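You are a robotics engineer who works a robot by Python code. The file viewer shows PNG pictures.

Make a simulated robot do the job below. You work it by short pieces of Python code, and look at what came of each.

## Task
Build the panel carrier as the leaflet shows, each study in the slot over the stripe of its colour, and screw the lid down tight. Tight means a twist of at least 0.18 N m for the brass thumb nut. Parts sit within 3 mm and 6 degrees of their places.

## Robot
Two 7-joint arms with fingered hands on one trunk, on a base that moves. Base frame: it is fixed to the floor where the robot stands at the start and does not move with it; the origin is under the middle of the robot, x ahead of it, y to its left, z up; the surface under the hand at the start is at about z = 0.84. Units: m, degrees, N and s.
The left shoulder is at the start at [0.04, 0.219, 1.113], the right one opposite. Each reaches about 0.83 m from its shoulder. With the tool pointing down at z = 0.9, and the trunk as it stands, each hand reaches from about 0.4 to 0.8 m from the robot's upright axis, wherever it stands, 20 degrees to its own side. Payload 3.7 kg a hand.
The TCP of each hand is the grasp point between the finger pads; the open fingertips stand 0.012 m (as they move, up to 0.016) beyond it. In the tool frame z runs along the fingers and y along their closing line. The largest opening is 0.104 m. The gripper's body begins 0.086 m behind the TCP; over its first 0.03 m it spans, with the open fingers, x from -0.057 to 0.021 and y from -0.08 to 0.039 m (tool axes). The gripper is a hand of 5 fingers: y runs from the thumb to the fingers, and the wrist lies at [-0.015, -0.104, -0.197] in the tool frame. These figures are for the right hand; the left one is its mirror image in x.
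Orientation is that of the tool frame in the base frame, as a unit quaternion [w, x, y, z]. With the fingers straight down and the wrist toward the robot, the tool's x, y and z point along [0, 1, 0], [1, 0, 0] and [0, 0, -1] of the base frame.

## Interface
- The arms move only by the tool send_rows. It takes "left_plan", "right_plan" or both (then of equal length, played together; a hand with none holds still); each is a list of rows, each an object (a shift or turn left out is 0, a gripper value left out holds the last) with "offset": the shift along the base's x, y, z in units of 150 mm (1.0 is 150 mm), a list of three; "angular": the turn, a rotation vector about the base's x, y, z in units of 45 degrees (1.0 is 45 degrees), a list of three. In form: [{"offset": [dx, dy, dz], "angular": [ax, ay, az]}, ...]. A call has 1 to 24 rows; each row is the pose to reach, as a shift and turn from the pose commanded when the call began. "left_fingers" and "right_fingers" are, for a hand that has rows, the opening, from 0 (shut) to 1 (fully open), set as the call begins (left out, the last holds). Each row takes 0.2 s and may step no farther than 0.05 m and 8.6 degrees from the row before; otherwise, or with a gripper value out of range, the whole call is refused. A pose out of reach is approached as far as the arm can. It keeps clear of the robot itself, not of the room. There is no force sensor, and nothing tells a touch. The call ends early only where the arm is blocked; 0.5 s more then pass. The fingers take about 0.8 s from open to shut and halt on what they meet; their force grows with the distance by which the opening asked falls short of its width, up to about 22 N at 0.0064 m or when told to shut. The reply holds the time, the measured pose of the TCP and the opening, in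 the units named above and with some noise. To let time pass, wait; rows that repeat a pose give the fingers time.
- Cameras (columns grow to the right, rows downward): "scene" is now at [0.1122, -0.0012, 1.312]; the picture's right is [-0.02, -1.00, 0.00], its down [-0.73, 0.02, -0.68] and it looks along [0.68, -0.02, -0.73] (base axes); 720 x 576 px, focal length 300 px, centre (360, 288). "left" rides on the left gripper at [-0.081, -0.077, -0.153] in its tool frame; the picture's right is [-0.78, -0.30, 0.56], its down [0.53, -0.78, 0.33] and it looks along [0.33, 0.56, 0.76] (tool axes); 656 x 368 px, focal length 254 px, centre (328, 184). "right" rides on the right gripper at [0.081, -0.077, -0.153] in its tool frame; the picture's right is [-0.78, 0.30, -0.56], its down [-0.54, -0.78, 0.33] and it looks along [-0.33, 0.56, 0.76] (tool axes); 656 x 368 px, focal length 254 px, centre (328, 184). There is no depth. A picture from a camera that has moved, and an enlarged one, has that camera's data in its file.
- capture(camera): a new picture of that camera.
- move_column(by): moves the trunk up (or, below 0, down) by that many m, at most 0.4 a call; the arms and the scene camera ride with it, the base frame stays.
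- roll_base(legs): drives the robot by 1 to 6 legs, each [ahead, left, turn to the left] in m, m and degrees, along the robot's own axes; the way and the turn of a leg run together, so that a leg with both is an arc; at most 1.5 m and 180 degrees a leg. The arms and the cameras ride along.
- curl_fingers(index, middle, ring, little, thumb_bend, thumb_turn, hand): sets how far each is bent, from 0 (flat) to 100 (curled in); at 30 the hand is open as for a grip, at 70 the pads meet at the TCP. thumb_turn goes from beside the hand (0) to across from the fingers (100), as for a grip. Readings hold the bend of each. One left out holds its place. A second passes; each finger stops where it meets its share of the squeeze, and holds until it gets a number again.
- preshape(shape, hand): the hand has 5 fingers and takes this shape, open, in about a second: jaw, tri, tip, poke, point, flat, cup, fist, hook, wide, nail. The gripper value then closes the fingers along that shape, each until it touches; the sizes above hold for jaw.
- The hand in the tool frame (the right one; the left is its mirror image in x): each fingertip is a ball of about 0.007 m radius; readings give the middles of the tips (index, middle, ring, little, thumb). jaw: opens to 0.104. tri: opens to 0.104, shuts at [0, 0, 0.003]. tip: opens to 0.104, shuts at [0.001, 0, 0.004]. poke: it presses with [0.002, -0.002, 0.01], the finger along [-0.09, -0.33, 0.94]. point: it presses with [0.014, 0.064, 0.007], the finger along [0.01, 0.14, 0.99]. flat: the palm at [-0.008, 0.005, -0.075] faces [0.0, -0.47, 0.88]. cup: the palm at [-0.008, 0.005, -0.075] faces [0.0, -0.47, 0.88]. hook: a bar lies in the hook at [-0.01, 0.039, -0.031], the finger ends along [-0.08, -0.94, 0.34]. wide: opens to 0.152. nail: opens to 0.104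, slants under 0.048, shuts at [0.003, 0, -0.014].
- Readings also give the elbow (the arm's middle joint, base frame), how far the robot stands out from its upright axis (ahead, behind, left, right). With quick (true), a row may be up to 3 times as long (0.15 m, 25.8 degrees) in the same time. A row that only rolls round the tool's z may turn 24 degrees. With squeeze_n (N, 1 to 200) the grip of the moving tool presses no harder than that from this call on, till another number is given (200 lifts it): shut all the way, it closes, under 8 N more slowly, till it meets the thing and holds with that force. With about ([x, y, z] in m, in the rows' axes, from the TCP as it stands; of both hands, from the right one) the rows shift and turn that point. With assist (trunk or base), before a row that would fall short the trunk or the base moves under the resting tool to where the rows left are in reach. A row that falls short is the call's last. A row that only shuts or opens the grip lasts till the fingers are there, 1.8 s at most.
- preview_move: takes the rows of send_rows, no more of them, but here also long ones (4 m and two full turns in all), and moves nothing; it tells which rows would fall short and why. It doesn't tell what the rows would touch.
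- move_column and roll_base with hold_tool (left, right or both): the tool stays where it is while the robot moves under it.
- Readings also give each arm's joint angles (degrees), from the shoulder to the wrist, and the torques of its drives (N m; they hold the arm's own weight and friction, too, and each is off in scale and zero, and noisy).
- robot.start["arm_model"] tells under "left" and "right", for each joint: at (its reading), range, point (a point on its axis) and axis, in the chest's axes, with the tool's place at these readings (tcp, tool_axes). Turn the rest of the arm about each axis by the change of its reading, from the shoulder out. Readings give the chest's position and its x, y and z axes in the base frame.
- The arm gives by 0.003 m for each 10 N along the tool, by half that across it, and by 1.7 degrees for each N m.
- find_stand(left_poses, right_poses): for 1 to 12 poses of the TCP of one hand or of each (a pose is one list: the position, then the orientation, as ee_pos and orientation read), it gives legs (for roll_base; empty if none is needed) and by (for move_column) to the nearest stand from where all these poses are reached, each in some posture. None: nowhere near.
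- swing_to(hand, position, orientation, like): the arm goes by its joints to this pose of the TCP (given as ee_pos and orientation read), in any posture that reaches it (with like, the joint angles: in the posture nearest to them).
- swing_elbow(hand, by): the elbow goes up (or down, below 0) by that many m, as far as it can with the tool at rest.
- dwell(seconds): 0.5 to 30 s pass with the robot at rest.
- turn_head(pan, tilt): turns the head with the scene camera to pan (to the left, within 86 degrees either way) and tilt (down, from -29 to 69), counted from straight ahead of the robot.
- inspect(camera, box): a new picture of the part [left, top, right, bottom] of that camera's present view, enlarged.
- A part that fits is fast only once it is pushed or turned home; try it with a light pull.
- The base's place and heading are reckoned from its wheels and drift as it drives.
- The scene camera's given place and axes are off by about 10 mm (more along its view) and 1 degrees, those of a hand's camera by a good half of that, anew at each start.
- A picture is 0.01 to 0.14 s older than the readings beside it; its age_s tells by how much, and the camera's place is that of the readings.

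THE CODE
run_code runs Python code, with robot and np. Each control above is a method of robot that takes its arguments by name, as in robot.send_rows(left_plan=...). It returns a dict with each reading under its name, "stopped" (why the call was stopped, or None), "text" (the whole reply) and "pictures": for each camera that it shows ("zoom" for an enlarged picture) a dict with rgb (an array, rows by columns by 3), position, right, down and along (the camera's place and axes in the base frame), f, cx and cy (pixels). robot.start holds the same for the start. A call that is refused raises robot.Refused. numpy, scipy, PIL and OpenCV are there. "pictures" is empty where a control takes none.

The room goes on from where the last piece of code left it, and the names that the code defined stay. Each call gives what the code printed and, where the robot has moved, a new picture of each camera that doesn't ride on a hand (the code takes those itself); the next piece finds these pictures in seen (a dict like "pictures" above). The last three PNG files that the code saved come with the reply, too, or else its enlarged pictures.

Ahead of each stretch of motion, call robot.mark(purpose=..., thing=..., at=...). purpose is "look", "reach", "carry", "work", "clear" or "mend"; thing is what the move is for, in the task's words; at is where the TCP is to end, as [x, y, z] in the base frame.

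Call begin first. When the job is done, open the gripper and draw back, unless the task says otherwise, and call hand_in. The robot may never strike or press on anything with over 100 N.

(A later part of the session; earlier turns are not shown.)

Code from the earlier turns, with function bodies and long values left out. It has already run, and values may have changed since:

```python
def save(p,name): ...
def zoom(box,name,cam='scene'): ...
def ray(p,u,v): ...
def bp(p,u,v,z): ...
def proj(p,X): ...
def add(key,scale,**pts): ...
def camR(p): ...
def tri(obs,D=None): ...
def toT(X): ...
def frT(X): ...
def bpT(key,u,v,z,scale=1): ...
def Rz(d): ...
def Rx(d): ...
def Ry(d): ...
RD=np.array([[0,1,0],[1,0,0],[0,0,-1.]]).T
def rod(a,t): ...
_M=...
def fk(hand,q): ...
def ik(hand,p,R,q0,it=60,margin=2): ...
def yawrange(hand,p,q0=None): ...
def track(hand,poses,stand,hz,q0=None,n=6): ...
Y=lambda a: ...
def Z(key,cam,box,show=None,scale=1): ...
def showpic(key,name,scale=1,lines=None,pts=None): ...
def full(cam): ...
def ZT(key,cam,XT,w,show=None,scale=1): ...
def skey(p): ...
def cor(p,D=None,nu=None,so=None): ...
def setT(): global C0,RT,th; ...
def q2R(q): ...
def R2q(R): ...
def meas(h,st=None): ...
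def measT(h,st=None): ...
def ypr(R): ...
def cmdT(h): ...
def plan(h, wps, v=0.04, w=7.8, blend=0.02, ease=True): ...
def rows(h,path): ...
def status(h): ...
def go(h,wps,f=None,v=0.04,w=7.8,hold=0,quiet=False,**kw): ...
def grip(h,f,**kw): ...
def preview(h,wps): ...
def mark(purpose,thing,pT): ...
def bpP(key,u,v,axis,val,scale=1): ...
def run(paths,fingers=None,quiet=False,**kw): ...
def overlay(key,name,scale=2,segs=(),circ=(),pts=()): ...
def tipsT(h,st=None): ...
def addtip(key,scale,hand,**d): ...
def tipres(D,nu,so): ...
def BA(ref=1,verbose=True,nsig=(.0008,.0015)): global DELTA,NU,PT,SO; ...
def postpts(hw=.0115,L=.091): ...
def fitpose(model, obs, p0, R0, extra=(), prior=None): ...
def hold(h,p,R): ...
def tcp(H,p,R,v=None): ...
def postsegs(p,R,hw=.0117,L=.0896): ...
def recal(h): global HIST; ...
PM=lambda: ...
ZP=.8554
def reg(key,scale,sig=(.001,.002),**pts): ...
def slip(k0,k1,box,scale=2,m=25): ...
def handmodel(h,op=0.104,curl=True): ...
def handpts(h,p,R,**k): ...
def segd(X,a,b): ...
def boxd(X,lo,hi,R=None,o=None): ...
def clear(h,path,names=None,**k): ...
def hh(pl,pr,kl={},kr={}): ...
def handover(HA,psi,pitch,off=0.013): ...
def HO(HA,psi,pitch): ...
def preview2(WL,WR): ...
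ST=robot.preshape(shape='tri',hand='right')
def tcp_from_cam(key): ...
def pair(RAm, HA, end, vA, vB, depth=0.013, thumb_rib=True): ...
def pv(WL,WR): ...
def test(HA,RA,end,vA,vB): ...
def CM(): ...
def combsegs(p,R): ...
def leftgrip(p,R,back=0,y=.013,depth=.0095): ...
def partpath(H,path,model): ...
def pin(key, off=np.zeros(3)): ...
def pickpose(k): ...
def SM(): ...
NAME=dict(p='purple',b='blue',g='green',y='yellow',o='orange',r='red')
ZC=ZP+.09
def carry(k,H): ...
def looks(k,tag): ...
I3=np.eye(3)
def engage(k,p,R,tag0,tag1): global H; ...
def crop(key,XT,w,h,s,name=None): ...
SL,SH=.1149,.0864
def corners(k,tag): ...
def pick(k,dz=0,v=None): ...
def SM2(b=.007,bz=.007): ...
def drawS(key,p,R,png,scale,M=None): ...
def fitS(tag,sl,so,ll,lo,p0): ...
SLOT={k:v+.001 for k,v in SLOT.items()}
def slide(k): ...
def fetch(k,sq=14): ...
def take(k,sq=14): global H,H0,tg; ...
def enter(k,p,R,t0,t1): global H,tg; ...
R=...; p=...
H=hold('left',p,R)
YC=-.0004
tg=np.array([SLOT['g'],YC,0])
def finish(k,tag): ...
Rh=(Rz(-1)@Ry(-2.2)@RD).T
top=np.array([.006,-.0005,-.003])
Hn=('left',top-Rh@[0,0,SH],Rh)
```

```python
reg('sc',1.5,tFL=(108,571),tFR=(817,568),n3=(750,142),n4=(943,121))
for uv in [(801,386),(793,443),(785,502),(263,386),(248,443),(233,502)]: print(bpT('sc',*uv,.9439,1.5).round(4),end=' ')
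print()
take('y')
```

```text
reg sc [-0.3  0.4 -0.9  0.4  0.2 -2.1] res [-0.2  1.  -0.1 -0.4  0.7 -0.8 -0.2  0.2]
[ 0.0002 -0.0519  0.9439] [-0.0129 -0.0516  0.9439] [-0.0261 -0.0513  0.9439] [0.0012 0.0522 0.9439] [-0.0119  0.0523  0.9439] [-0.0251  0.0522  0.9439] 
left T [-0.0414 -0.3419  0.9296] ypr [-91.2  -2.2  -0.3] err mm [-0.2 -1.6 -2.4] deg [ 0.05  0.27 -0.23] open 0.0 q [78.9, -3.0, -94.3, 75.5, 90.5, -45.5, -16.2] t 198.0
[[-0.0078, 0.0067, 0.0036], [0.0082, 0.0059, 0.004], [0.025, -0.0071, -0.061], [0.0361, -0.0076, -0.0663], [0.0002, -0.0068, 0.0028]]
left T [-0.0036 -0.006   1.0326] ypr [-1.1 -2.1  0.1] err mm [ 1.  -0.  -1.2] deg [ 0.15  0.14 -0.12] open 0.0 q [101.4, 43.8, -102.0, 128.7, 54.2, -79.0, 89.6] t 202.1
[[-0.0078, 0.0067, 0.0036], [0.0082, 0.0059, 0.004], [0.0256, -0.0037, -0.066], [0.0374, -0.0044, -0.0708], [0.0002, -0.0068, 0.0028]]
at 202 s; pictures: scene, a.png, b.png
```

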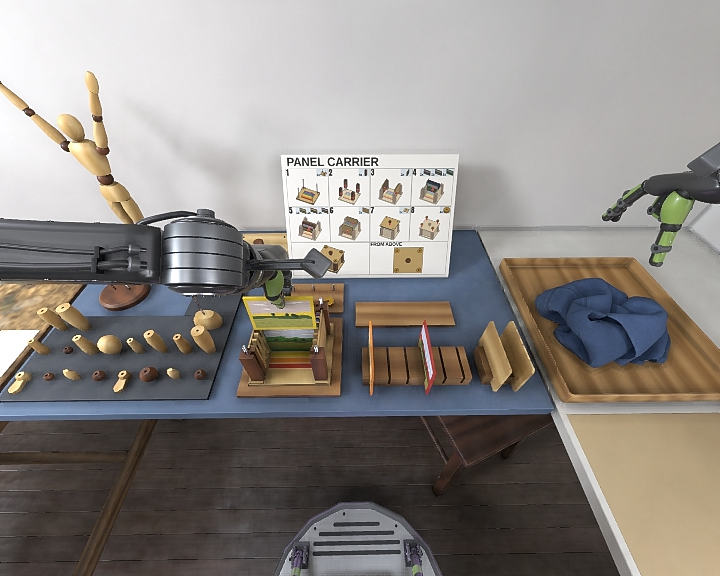

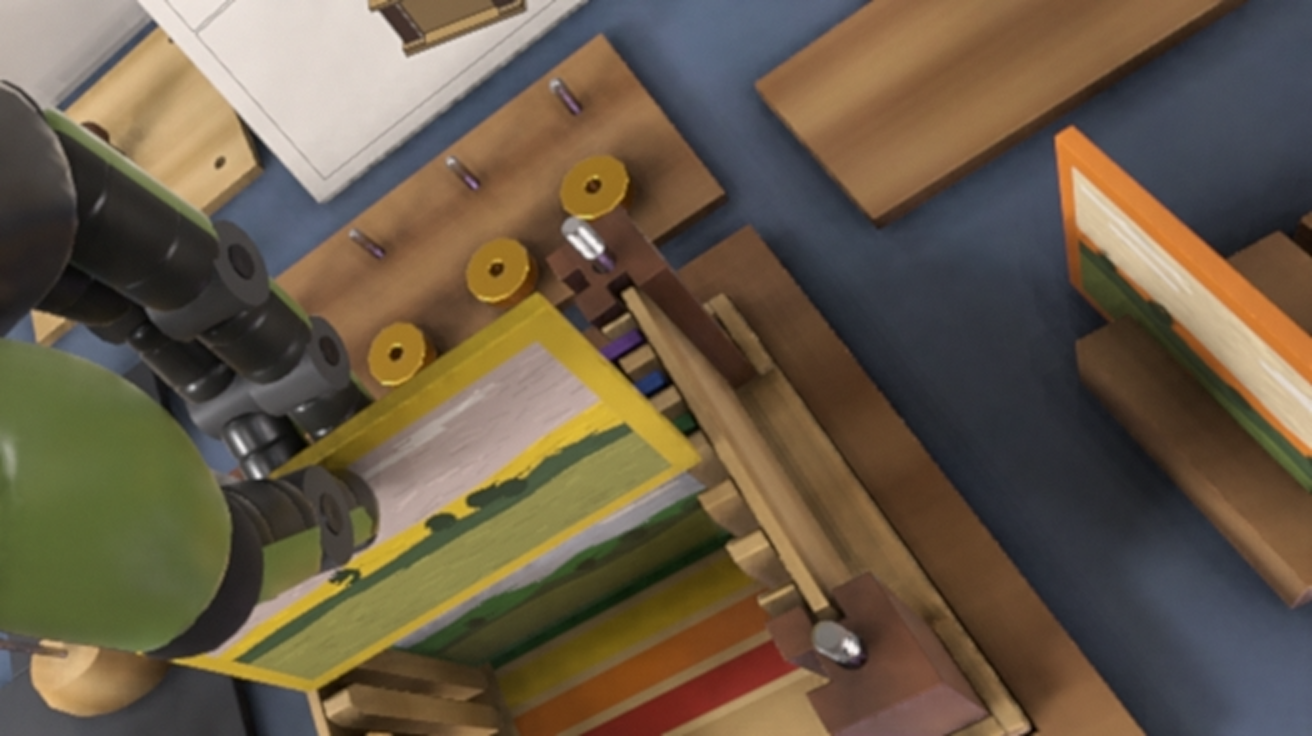

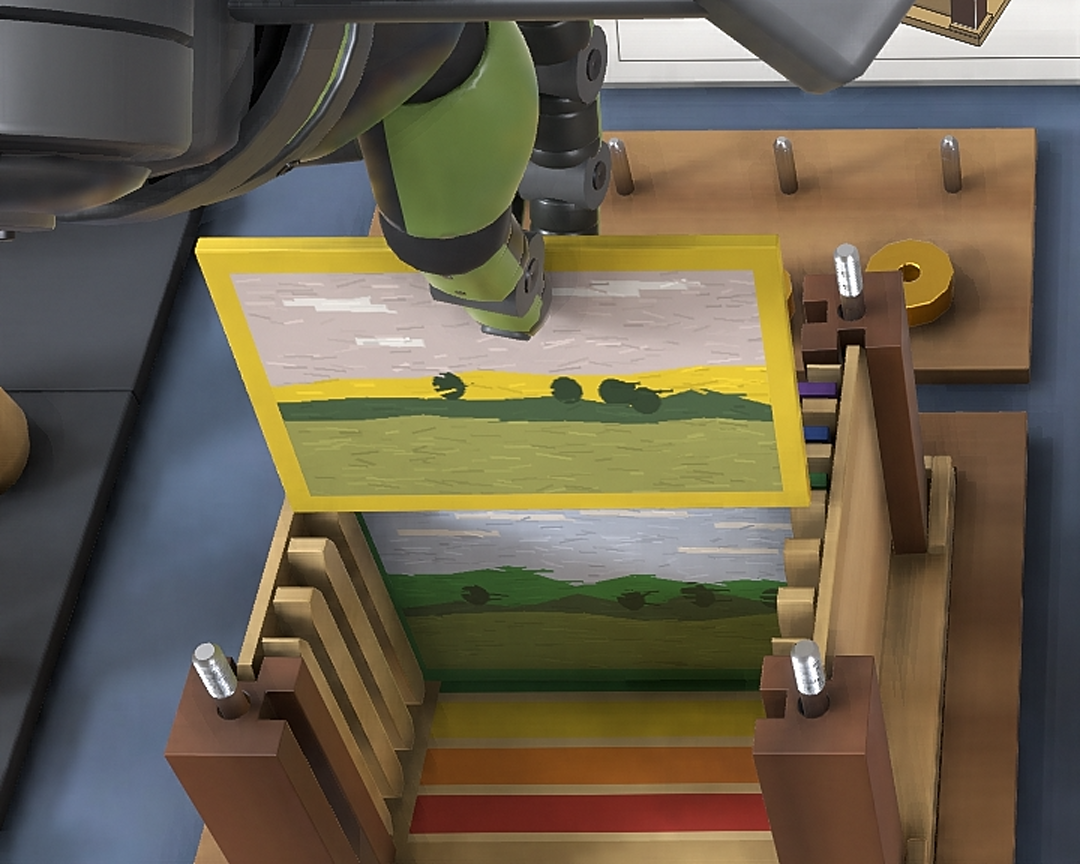

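```python
SLOT.update(y=-.006,o=-.019,r=-.032); YC=0.0; tg=np.array([SLOT['y'],YC,0])
p,R=fitS('y2',dict(tFL=(206,651),tFR=(805,649),tBR=(847,251),n4=(909,271)),
 dict(TL=(194,251),TLb=(198,238),TR=(779,247),TRb=(778,235),BL=(294,512),BR=(809,506),iTL=(229,273),iTR=(754,270),iBL=(309,497),iBR=(783,492)),
 dict(tBR=(574,229),tFR=(828,636),n4=(593,186),n3=(497,269),n2=(396,353)),
 dict(TRb=(538,292),BR=(701,459),BL=(312,690),iTR=(538,340),iBR=(673,467),iBL=(310,681)),tg+[0,0,ZC+.005])
for uv in [(785,543),(778,592),(325,541),(312,591)]: print(bpT('sy2',*uv,.9439,1.5).round(4),end=' ')
print()
Ht=hold('left',p,R); print(pv([tcp(Ht,tg+[0,0,ZC],I3),tcp(Ht,tg+[0,0,ZP+.0155],I3)],None))
print(_M['left'][3].tolist(), toT(ST['left_elbow']))
```

```text
reg sy2 [-0.3  0.3 -0.2 -0.1  0.1 -3.8] res [-0.   0.3  0.1 -0.3 -1.2  0.1  0.6 -0.1]
pin [ 0.1  1.2 -0.3  1.4 -0.7 -1.1]
reg ly2 [-0.1 -0.3 -1.   0.9  0.1 -1.2] res [-0.7 -0.2  0.3  0.1  0.1  0.1 -0.2 -0.   0.2 -0.1]
cam tcp [-0.0039 -0.0069  1.0349] [-0.0046 -0.006   1.0338]
fit p [-0.0063  0.0005  0.9507] rot xyz deg vs nominal [1.37 2.09 1.4 ] extra [5.1  6.03] sd mm [0.35 0.19 0.42] deg [0.14 0.2  0.16]
 res [ 1.   1.1  1.5 -0.1 -1.7  1.3 -0.  -0.4 -1.2  0.4 -0.3  0.6 -0.1 -0.2 -0.2 -0.6  0.3 -0.6  0.4 -0.7 -0.   0.   0.7  0.1  0.2  0.1]
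fit p [-0.006   0.0006  0.9506] rot xyz deg vs nominal [1.46 2.06 1.47] extra [5.05 6.03] sd mm [0.23 0.14 0.3 ] deg [0.11 0.16 0.12]
 res [ 1.3  0.9  1.7 -0.3 -1.4  1.2  0.2 -0.6 -1.3  0.1 -0.5  0.2 -0.  -0.4  0.2 -0.7  0.1 -0.9  0.4 -1.  -0.1  0.9 -0.2  0.9  0.4  1.5 -0.2  0.5  0.
 -1.1  2.4 -0.1  0.   0.   0.4  0.2  0.2  0.2]
BL [-0.0074  0.058   0.9521]
BR [-0.0046 -0.0568  0.9491]
[-0.0129 -0.0517  0.9439] [-0.0258 -0.0513  0.9439] [-0.0117  0.0521  0.9439] [-0.0249  0.0521  0.9439] 
every row is in reach
[[-66.0, 170.0], [-23.0, 147.0], [-147.0, 147.0], [2.0, 144.0], [-164.0, 164.0], [-115.0, 115.0], [-172.0, 172.0]] [-0.1678  0.2975  1.2669]
at 202 s; pictures: scene
```

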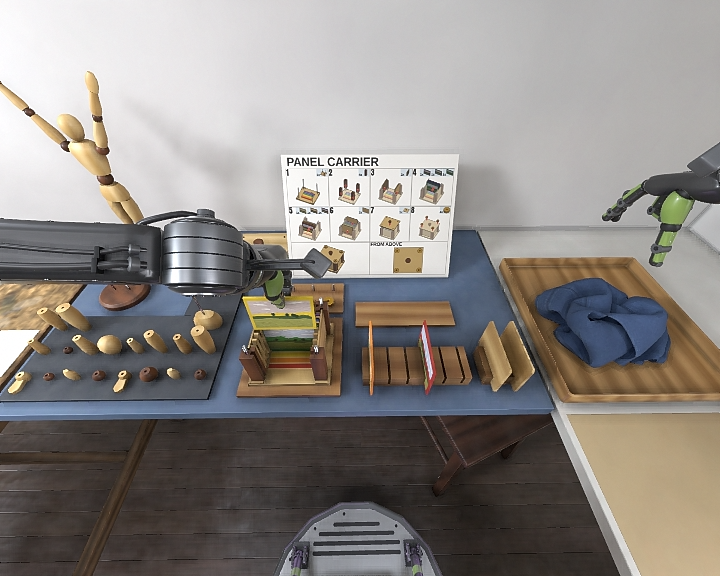

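```python
SLOT.update(y=-.0059); YC=.0002
enter('y',p,R,'y2','y3'); print(ST['left_fingertips'])
```

```text
left T [-0.0073 -0.0067  1.0247] ypr [-2.2 -4.1 -1.5] err mm [ 0.3 -2.4  0.4] deg [-0.14  0.16  0.17] open 0.0 q [99.3, 46.0, -102.8, 131.2, 49.0, -77.0, 90.8] t 203.7
slip px [0 0] score 0.75
[[-0.0078, 0.0067, 0.0036], [0.0082, 0.0059, 0.004], [0.0256, -0.0037, -0.066], [0.0374, -0.0044, -0.0708], [0.0002, -0.0068, 0.0028]]
at 204 s; pictures: scene, a.png, b.png
```

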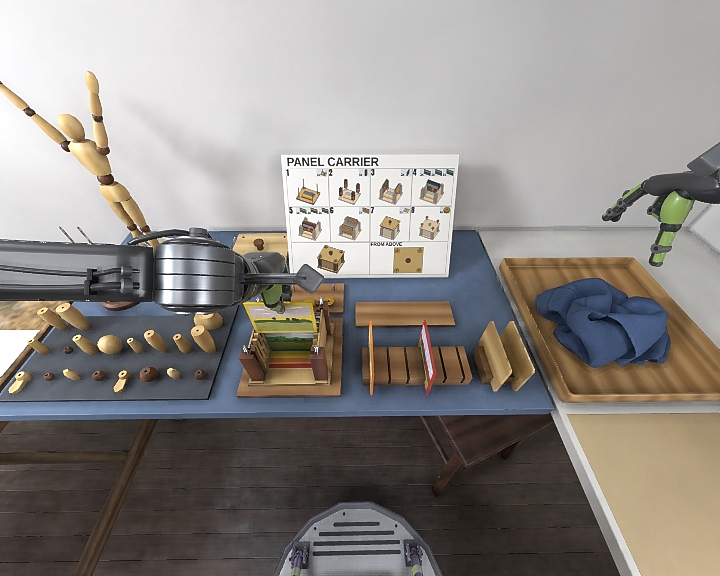

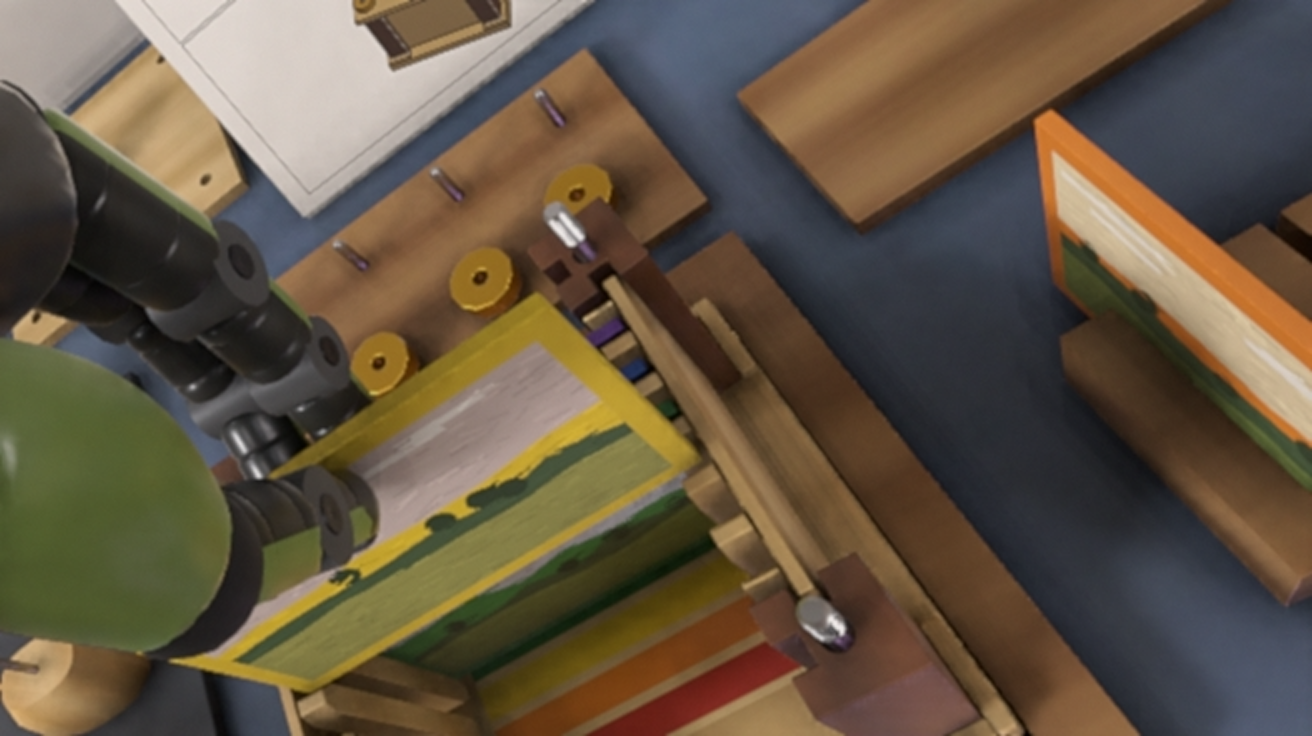

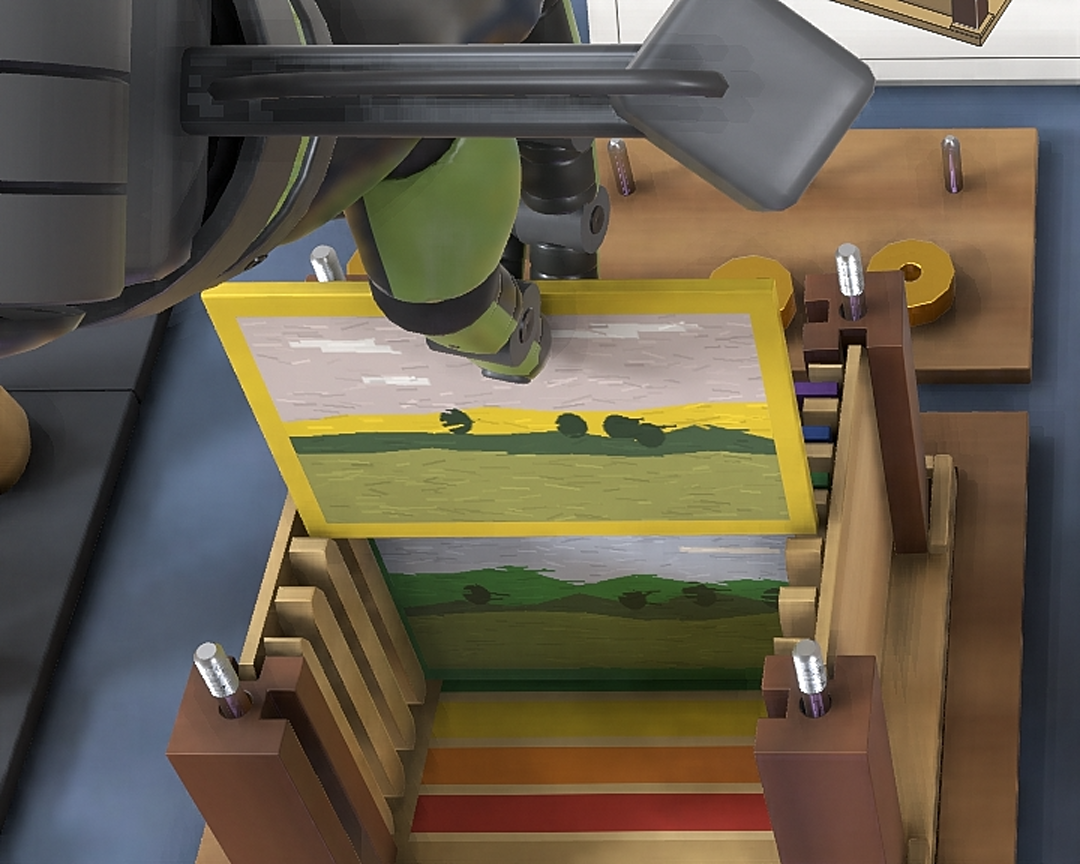

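```python
def finish(k,tag):
    go('left',[tcp(H,tg+[0,0,ZC-.012],I3,.005),tcp(H,tg+[0,0,ZP+.024],I3,.014),tcp(H,tg+[0,0,ZP+.0155],I3,.006)],w=1.3)
    Z('l'+tag+'a','left',[250,110,570,290],'c.png',2)
    p,_=measT('left'); c,_=cmdT('left')
    d,sc=slip('l'+k+'3','l'+tag+'a',(440,340,570,430))
    if abs(p[2]-c[2])>.003 or d>8: print('CHECK'); looks(k,tag); return
    mark('clear',NAME[k]+' study',c+[0,0,.03])
    grip('left',.11); looks(k,tag)
finish('y','y5')
```

```text
left T [-0.0076 -0.005   0.953 ] ypr [-2.2 -4.2 -1.4] err mm [ 0.  -0.8 -1.3] deg [0.02 0.14 0.17] open 0.0 q [90.9, 44.8, -108.5, 129.1, 36.1, -73.8, 95.5] t 205.7
slip px [1 0] score 0.69
left T [-0.0076 -0.005   0.9534] ypr [-2.2 -4.1 -1.5] err mm [ 0.  -0.8 -0.9] deg [-0.14  0.16  0.17] open 0.014 q [90.9, 44.8, -108.5, 129.1, 36.2, -73.8, 95.5] t 207.0
at 207 s; pictures: scene, c.png, a.png, b.png
```

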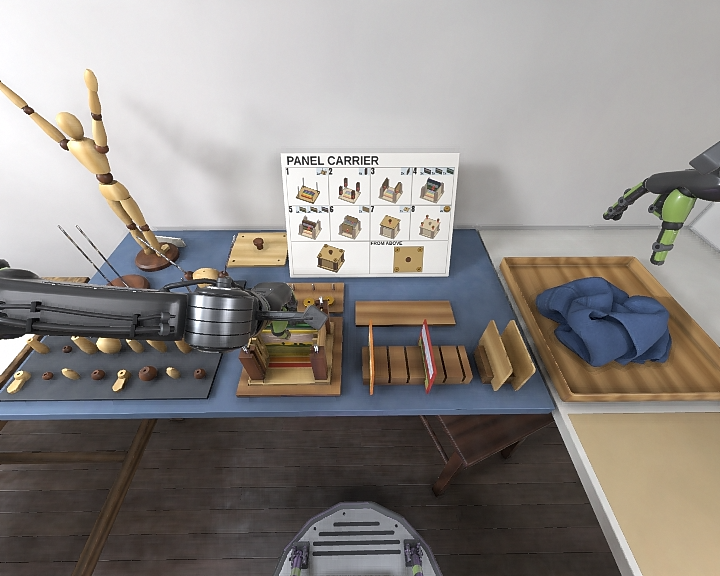

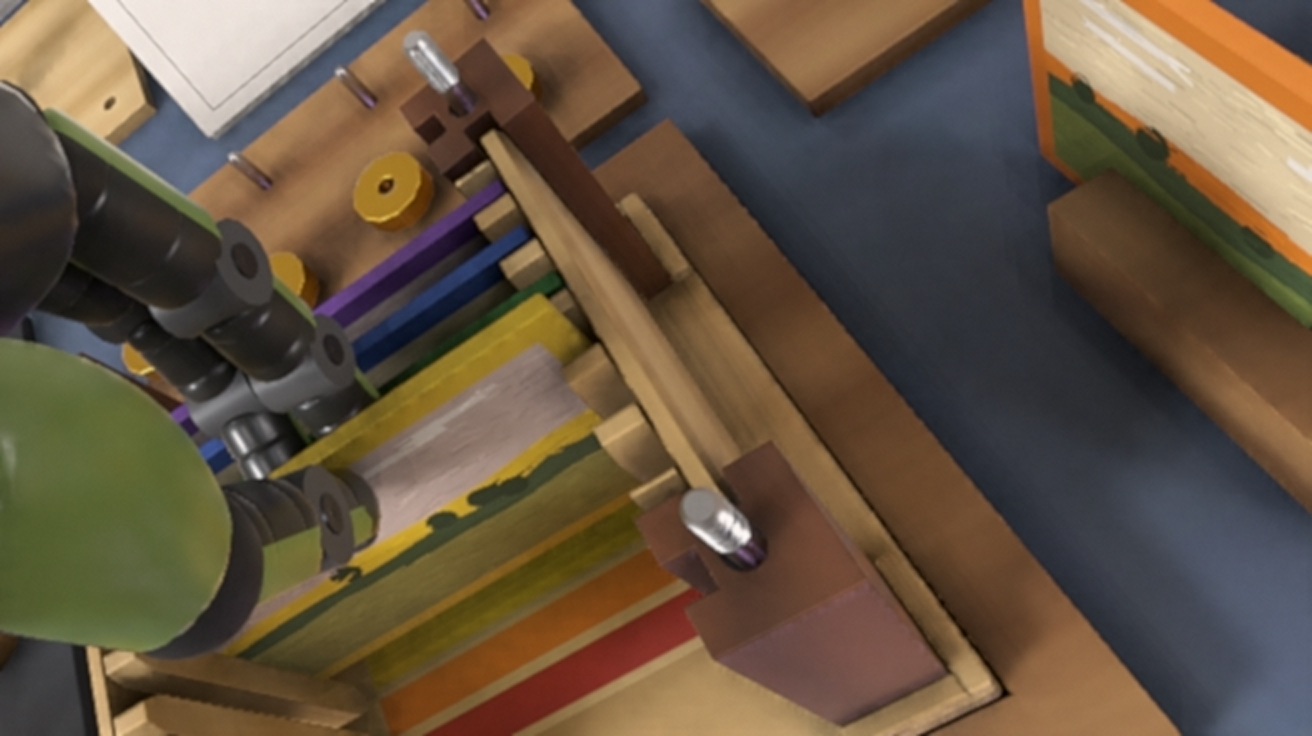

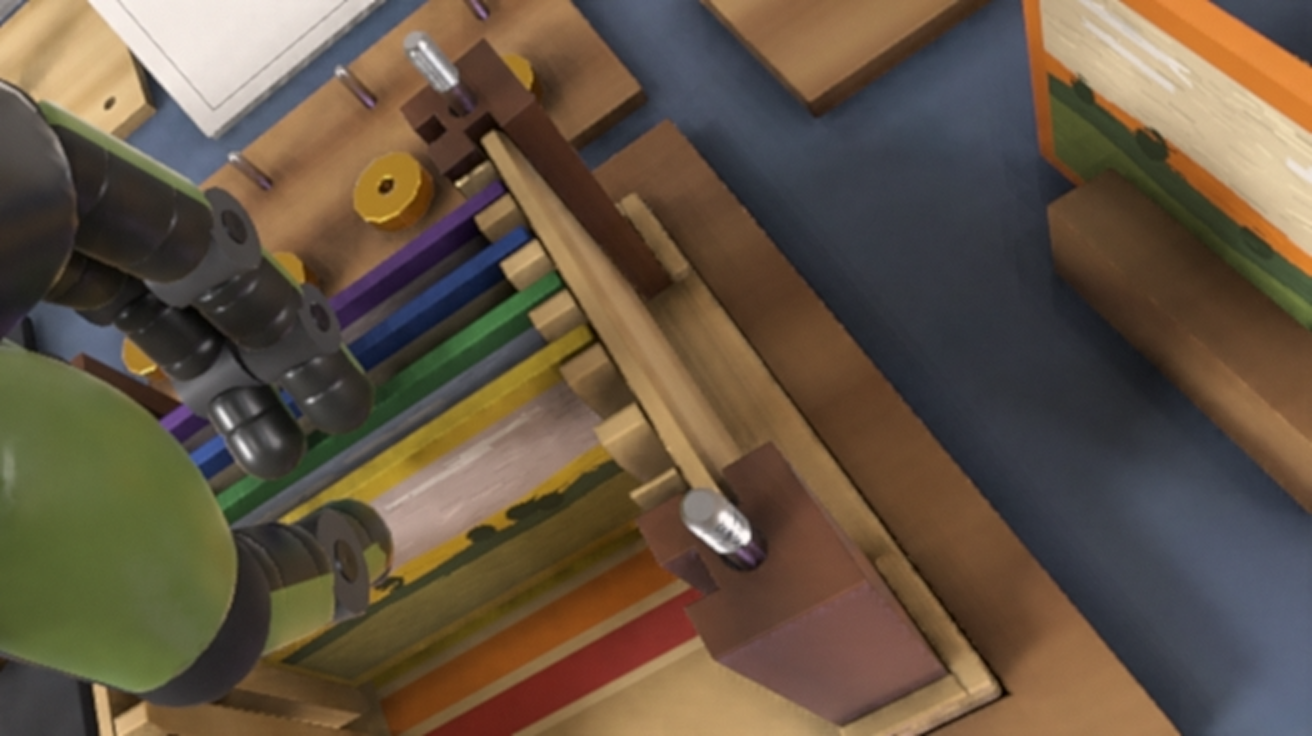

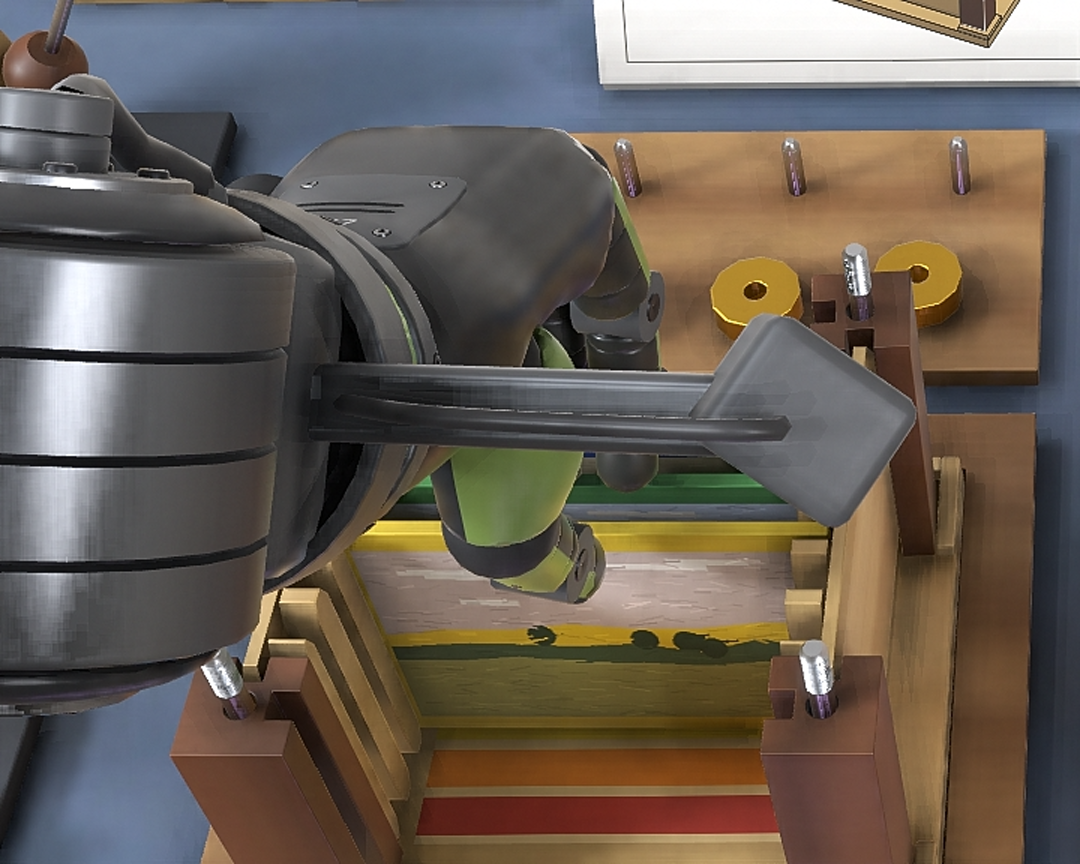

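```python
Rh=(Rz(-1.5)@Ry(-3)@RD).T; top=np.array([.006,-.0003,-.003]); Hn=('left',top-Rh@[0,0,SH],Rh)
c,_=cmdT('left'); k='o'
W=[(c+[0,0,.02],None,.02),(c+[-.005,-.02,.055],Y(-12)),pick(k,.062),pick(k,.02,.022),pick(k,0,.009)]
clear('left',plan('left',W),names=['rods','posts'],op=.012)
fetch('o'); print(ST['left_fingertips'])
ZT('sc','scene',[0,0,.93],110,'c.png',1.5)
```

```text
{'rods': (28, 6), 'posts': (42, 17)} of 18
left T [-0.0418 -0.1592  0.9316] ypr [-91.6  -2.8  -0.4] err mm [-0.7  1.2 -0.3] deg [ 0.17  0.35 -0.08] open 0.014 q [86.4, 27.7, -104.0, 101.2, 101.3, -38.0, -27.1] t 211.1
[[-0.0097, 0.0126, 0.0038], [0.0087, 0.0131, 0.0041], [0.0257, -0.0074, -0.0554], [0.0363, -0.0072, -0.0621], [0.0002, -0.0144, 0.0038]]
at 211 s; pictures: scene, a.png, b.png, c.png
```

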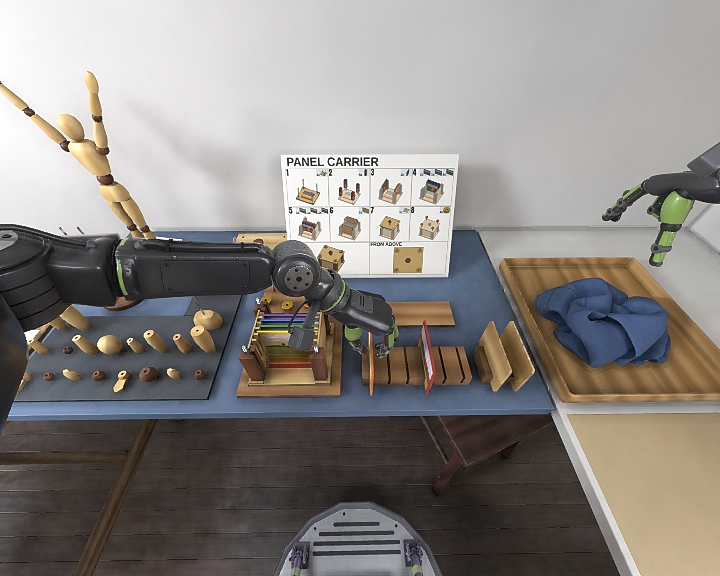

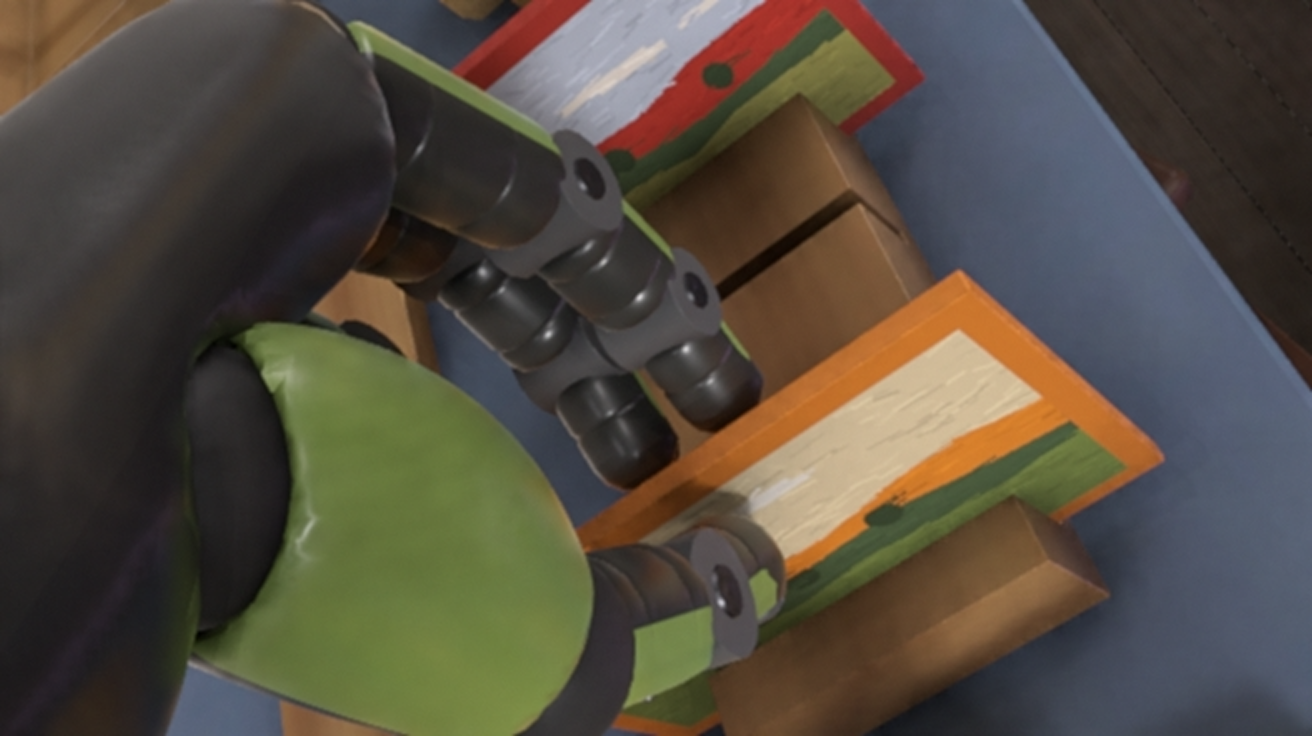

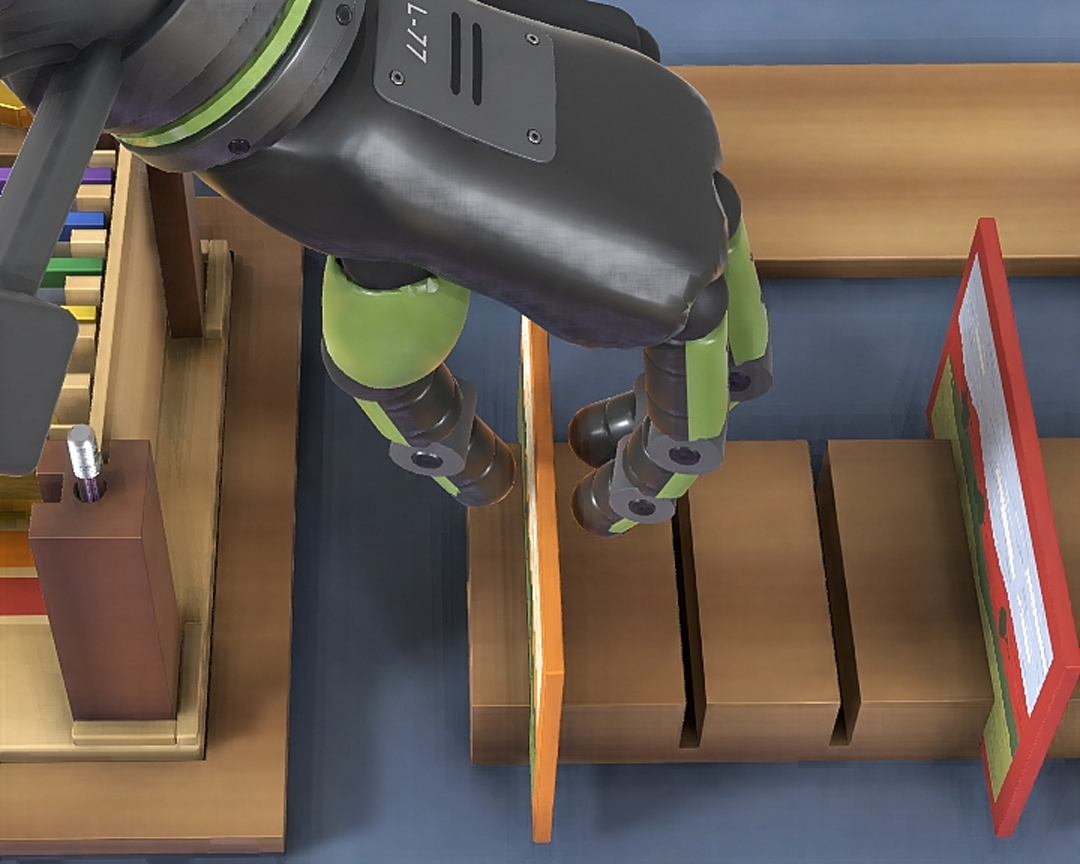

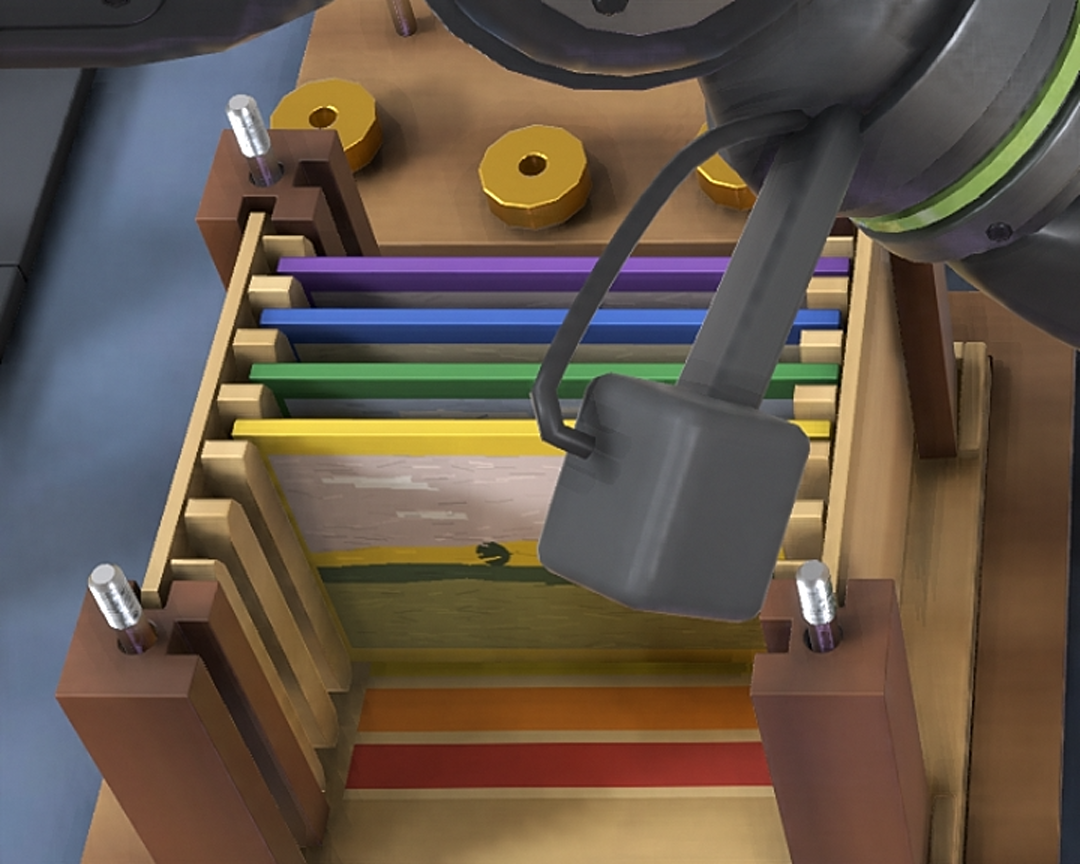

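```python
take('o')
```

```text
left T [-0.0418 -0.1595  0.9317] ypr [-91.6  -2.8  -0.4] err mm [-0.7  0.9 -0.2] deg [ 0.17  0.35 -0.08] open 0.0028 q [86.4, 27.7, -104.0, 101.2, 101.3, -38.0, -27.0] t 212.8
[[-0.0093, 0.0059, 0.0029], [0.0087, 0.0057, 0.003], [0.0252, -0.0067, -0.0628], [0.0365, -0.0077, -0.0678], [0.0, -0.0084, 0.0019]]
left T [-0.0196 -0.0065  1.0335] ypr [-1.7 -2.9 -0. ] err mm [-0.9 -0.4 -0.3] deg [-0.03  0.06 -0.2 ] open 0.0028 q [112.5, 42.1, -114.0, 132.5, 54.9, -73.2, 97.0] t 216.9
[[-0.0093, 0.0059, 0.0029], [0.0087, 0.0057, 0.003], [0.026, -0.0049, -0.0649], [0.0377, -0.0053, -0.0699], [0.0, -0.0084, 0.0019]]
at 217 s; pictures: scene, a.png, b.png
```

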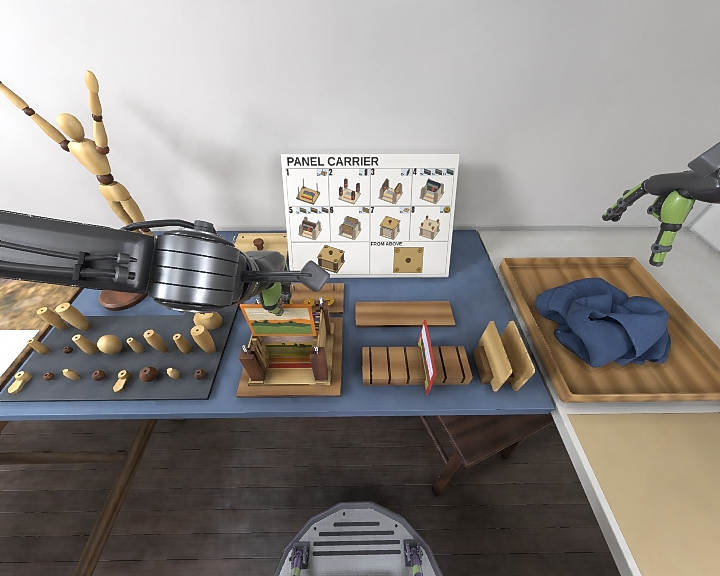

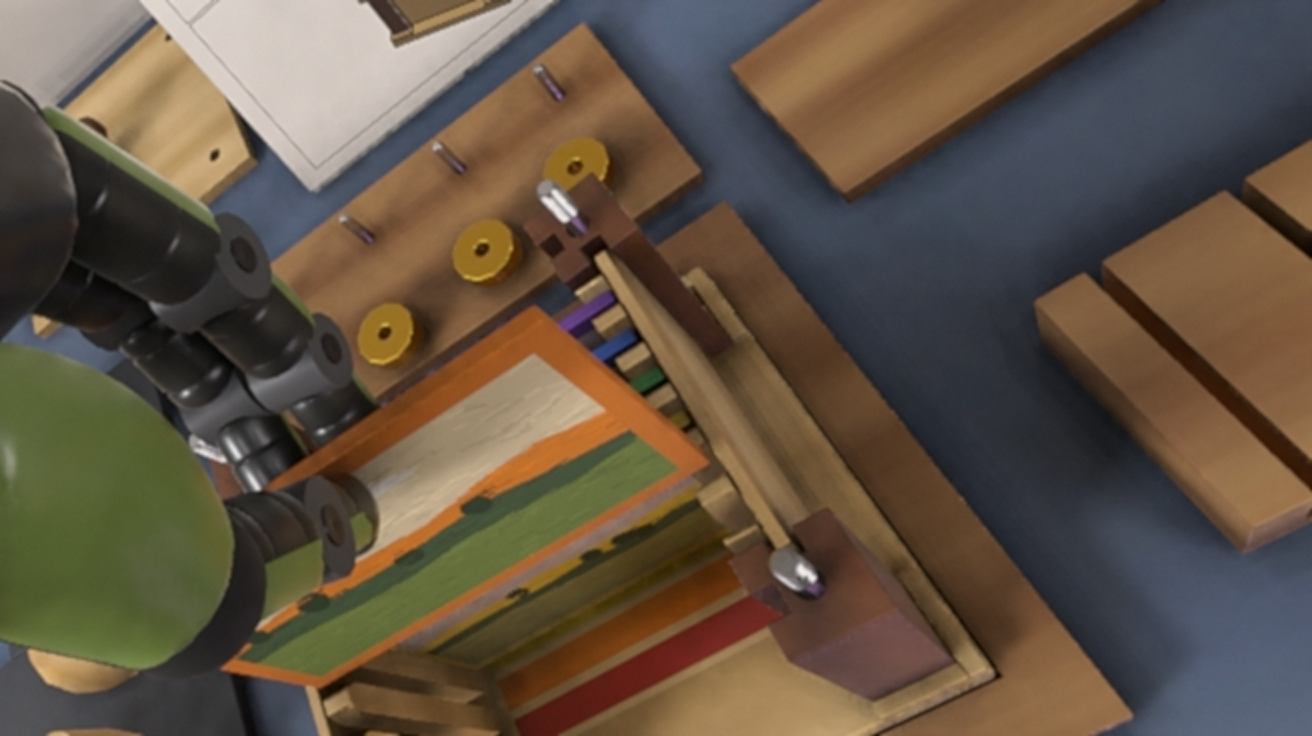

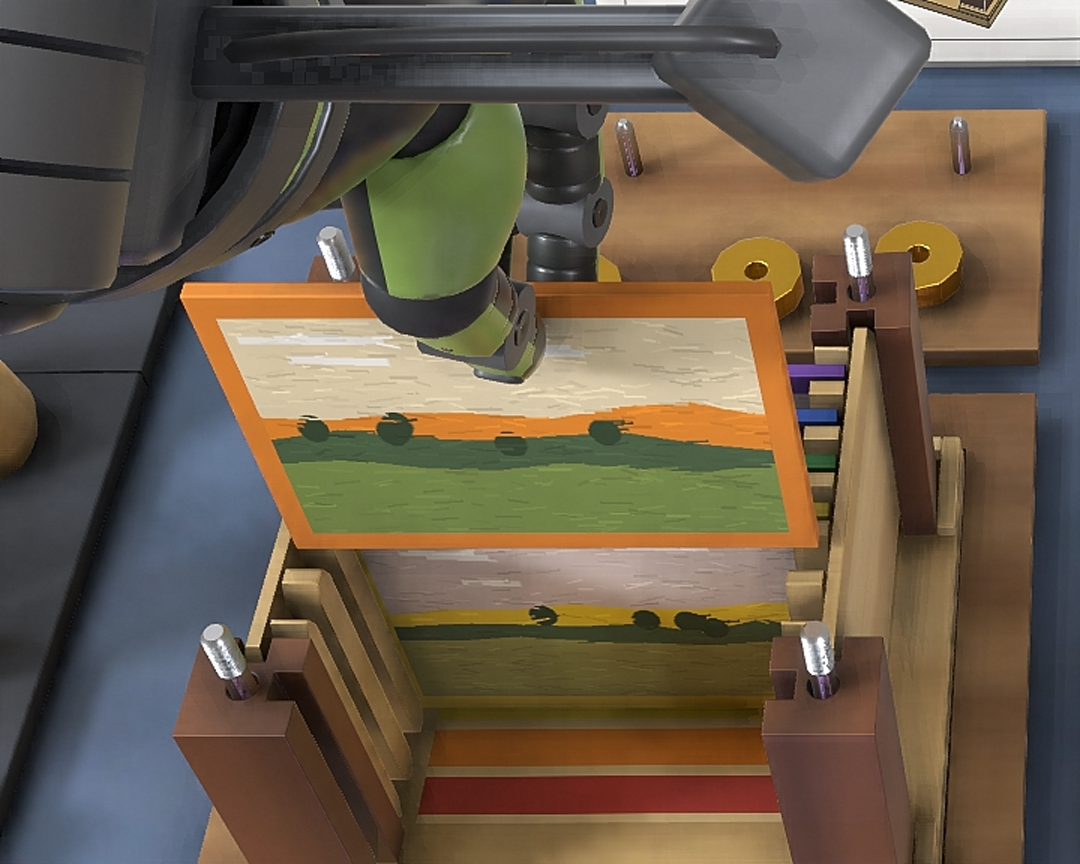

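```python
p,R=fitS('o2',dict(tFL=(215,633),tFR=(815,630),tBR=(856,232),tBL=(329,233),n4=(919,252)),
 dict(TL=(180,296),TLb=(184,283),TR=(772,294),TRb=(771,281),BL=(297,549),BR=(818,547),iTL=(216,318),iTR=(747,318),iBL=(312,533),iBR=(790,532)),
 dict(tBR=(548,190),tFR=(784,562),n4=(574,167),n3=(482,250),n2=(385,333)),
 dict(TRb=(533,305),BR=(709,464),BL=(322,687),iTR=(533,352),iBR=(680,472),iBL=(318,677)),tg+[0,0,ZC+.005])
for uv in [(787,574),(321,573)]: print(bpT('so2',*uv,.9439,1.5).round(4),end=' ')
print(bpT('lo2',699,497,.9439,2))
Ht=hold('left',p,R); print(pv([tcp(Ht,tg+[0,0,ZC],I3),tcp(Ht,tg+[0,0,ZP+.0155],I3)],None))
```

```text
reg so2 [-0.4  0.1  0.1 -0.4 -0.3 -3. ] res [ 0.1  0.   0.1 -0.2 -0.7 -0.1 -0.1  0.3  0.5  0. ]
pin [-0.3  0.7  0.3  1.9 -0.2 -4.9]
reg lo2 [ 0.   0.4 -0.9  2.9  0.9 -0.7] res [-1.5  0.4  0.3  0.2  0.4 -0.1 -0.1 -0.5  0.1 -0.2]
cam tcp [-0.0192 -0.0069  1.0346] [-0.0187 -0.006   1.0338]
fit p [-0.0214 -0.001   0.9507] rot xyz deg vs nominal [-0.48  1.04 -0.53] extra [5.15 6.31] sd mm [0.32 0.18 0.39] deg [0.13 0.18 0.14]
 res [ 0.4  1.2  1.4 -0.5 -2.   1.4  0.2 -0.4 -0.6  0.1 -0.5  0.4  0.1  0.2 -0.1 -0.8  0.1 -0.2  0.3 -0.5 -0.1 -0.1  0.6 -0.   0.1 -0.1]
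fit p [-0.0211 -0.0009  0.9505] rot xyz deg vs nominal [-0.46  1.05 -0.57] extra [5.1  6.29] sd mm [0.22 0.14 0.3 ] deg [0.1  0.15 0.12]
 res [ 0.7  0.9  1.7 -0.8 -2.   1.3  0.2 -0.4 -0.4 -0.2 -0.7  0.3  0.2 -0.1 -0.  -1.   0.1 -0.5  0.4 -0.5 -0.3  0.4  0.1 -0.  -0.4  1.9  0.2  0.8 -0.
 -1.9  2.   1.  -0.1 -0.1  0.1 -0.   0.1 -0.1]
BL [-0.0206  0.0566  0.95  ]
BR [-0.0217 -0.0583  0.9509]
[-0.026  -0.0511  0.9439] [-0.025   0.0522  0.9439] [-0.0265 -0.0515  0.9439]
every row is in reach
at 217 s; pictures: scene
```

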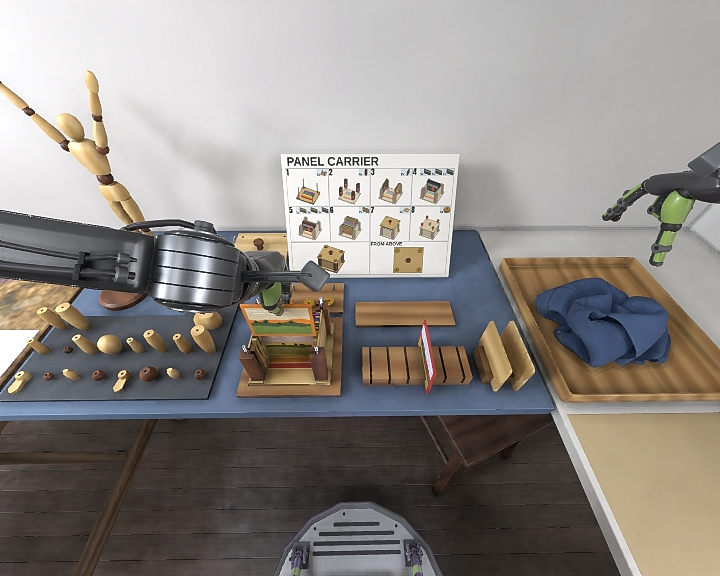

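```python
SLOT.update(o=-.0191,r=-.0321)
enter('o',p,R,'o2','o3'); print(ST['left_fingertips'])
```

```text
left T [-0.0177 -0.0061  1.0236] ypr [-1.  -3.9  0.6] err mm [ 0.5 -0.5 -0.7] deg [ 0.08  0.13 -0.02] open 0.0028 q [110.8, 41.2, -114.8, 132.8, 51.5, -74.5, 99.3] t 218.3
slip px [0 0] score 0.62
[[-0.0093, 0.0059, 0.0029], [0.0087, 0.0057, 0.003], [0.026, -0.0049, -0.0649], [0.0377, -0.0053, -0.0699], [0.0, -0.0084, 0.0019]]
at 218 s; pictures: scene, a.png, b.png
```

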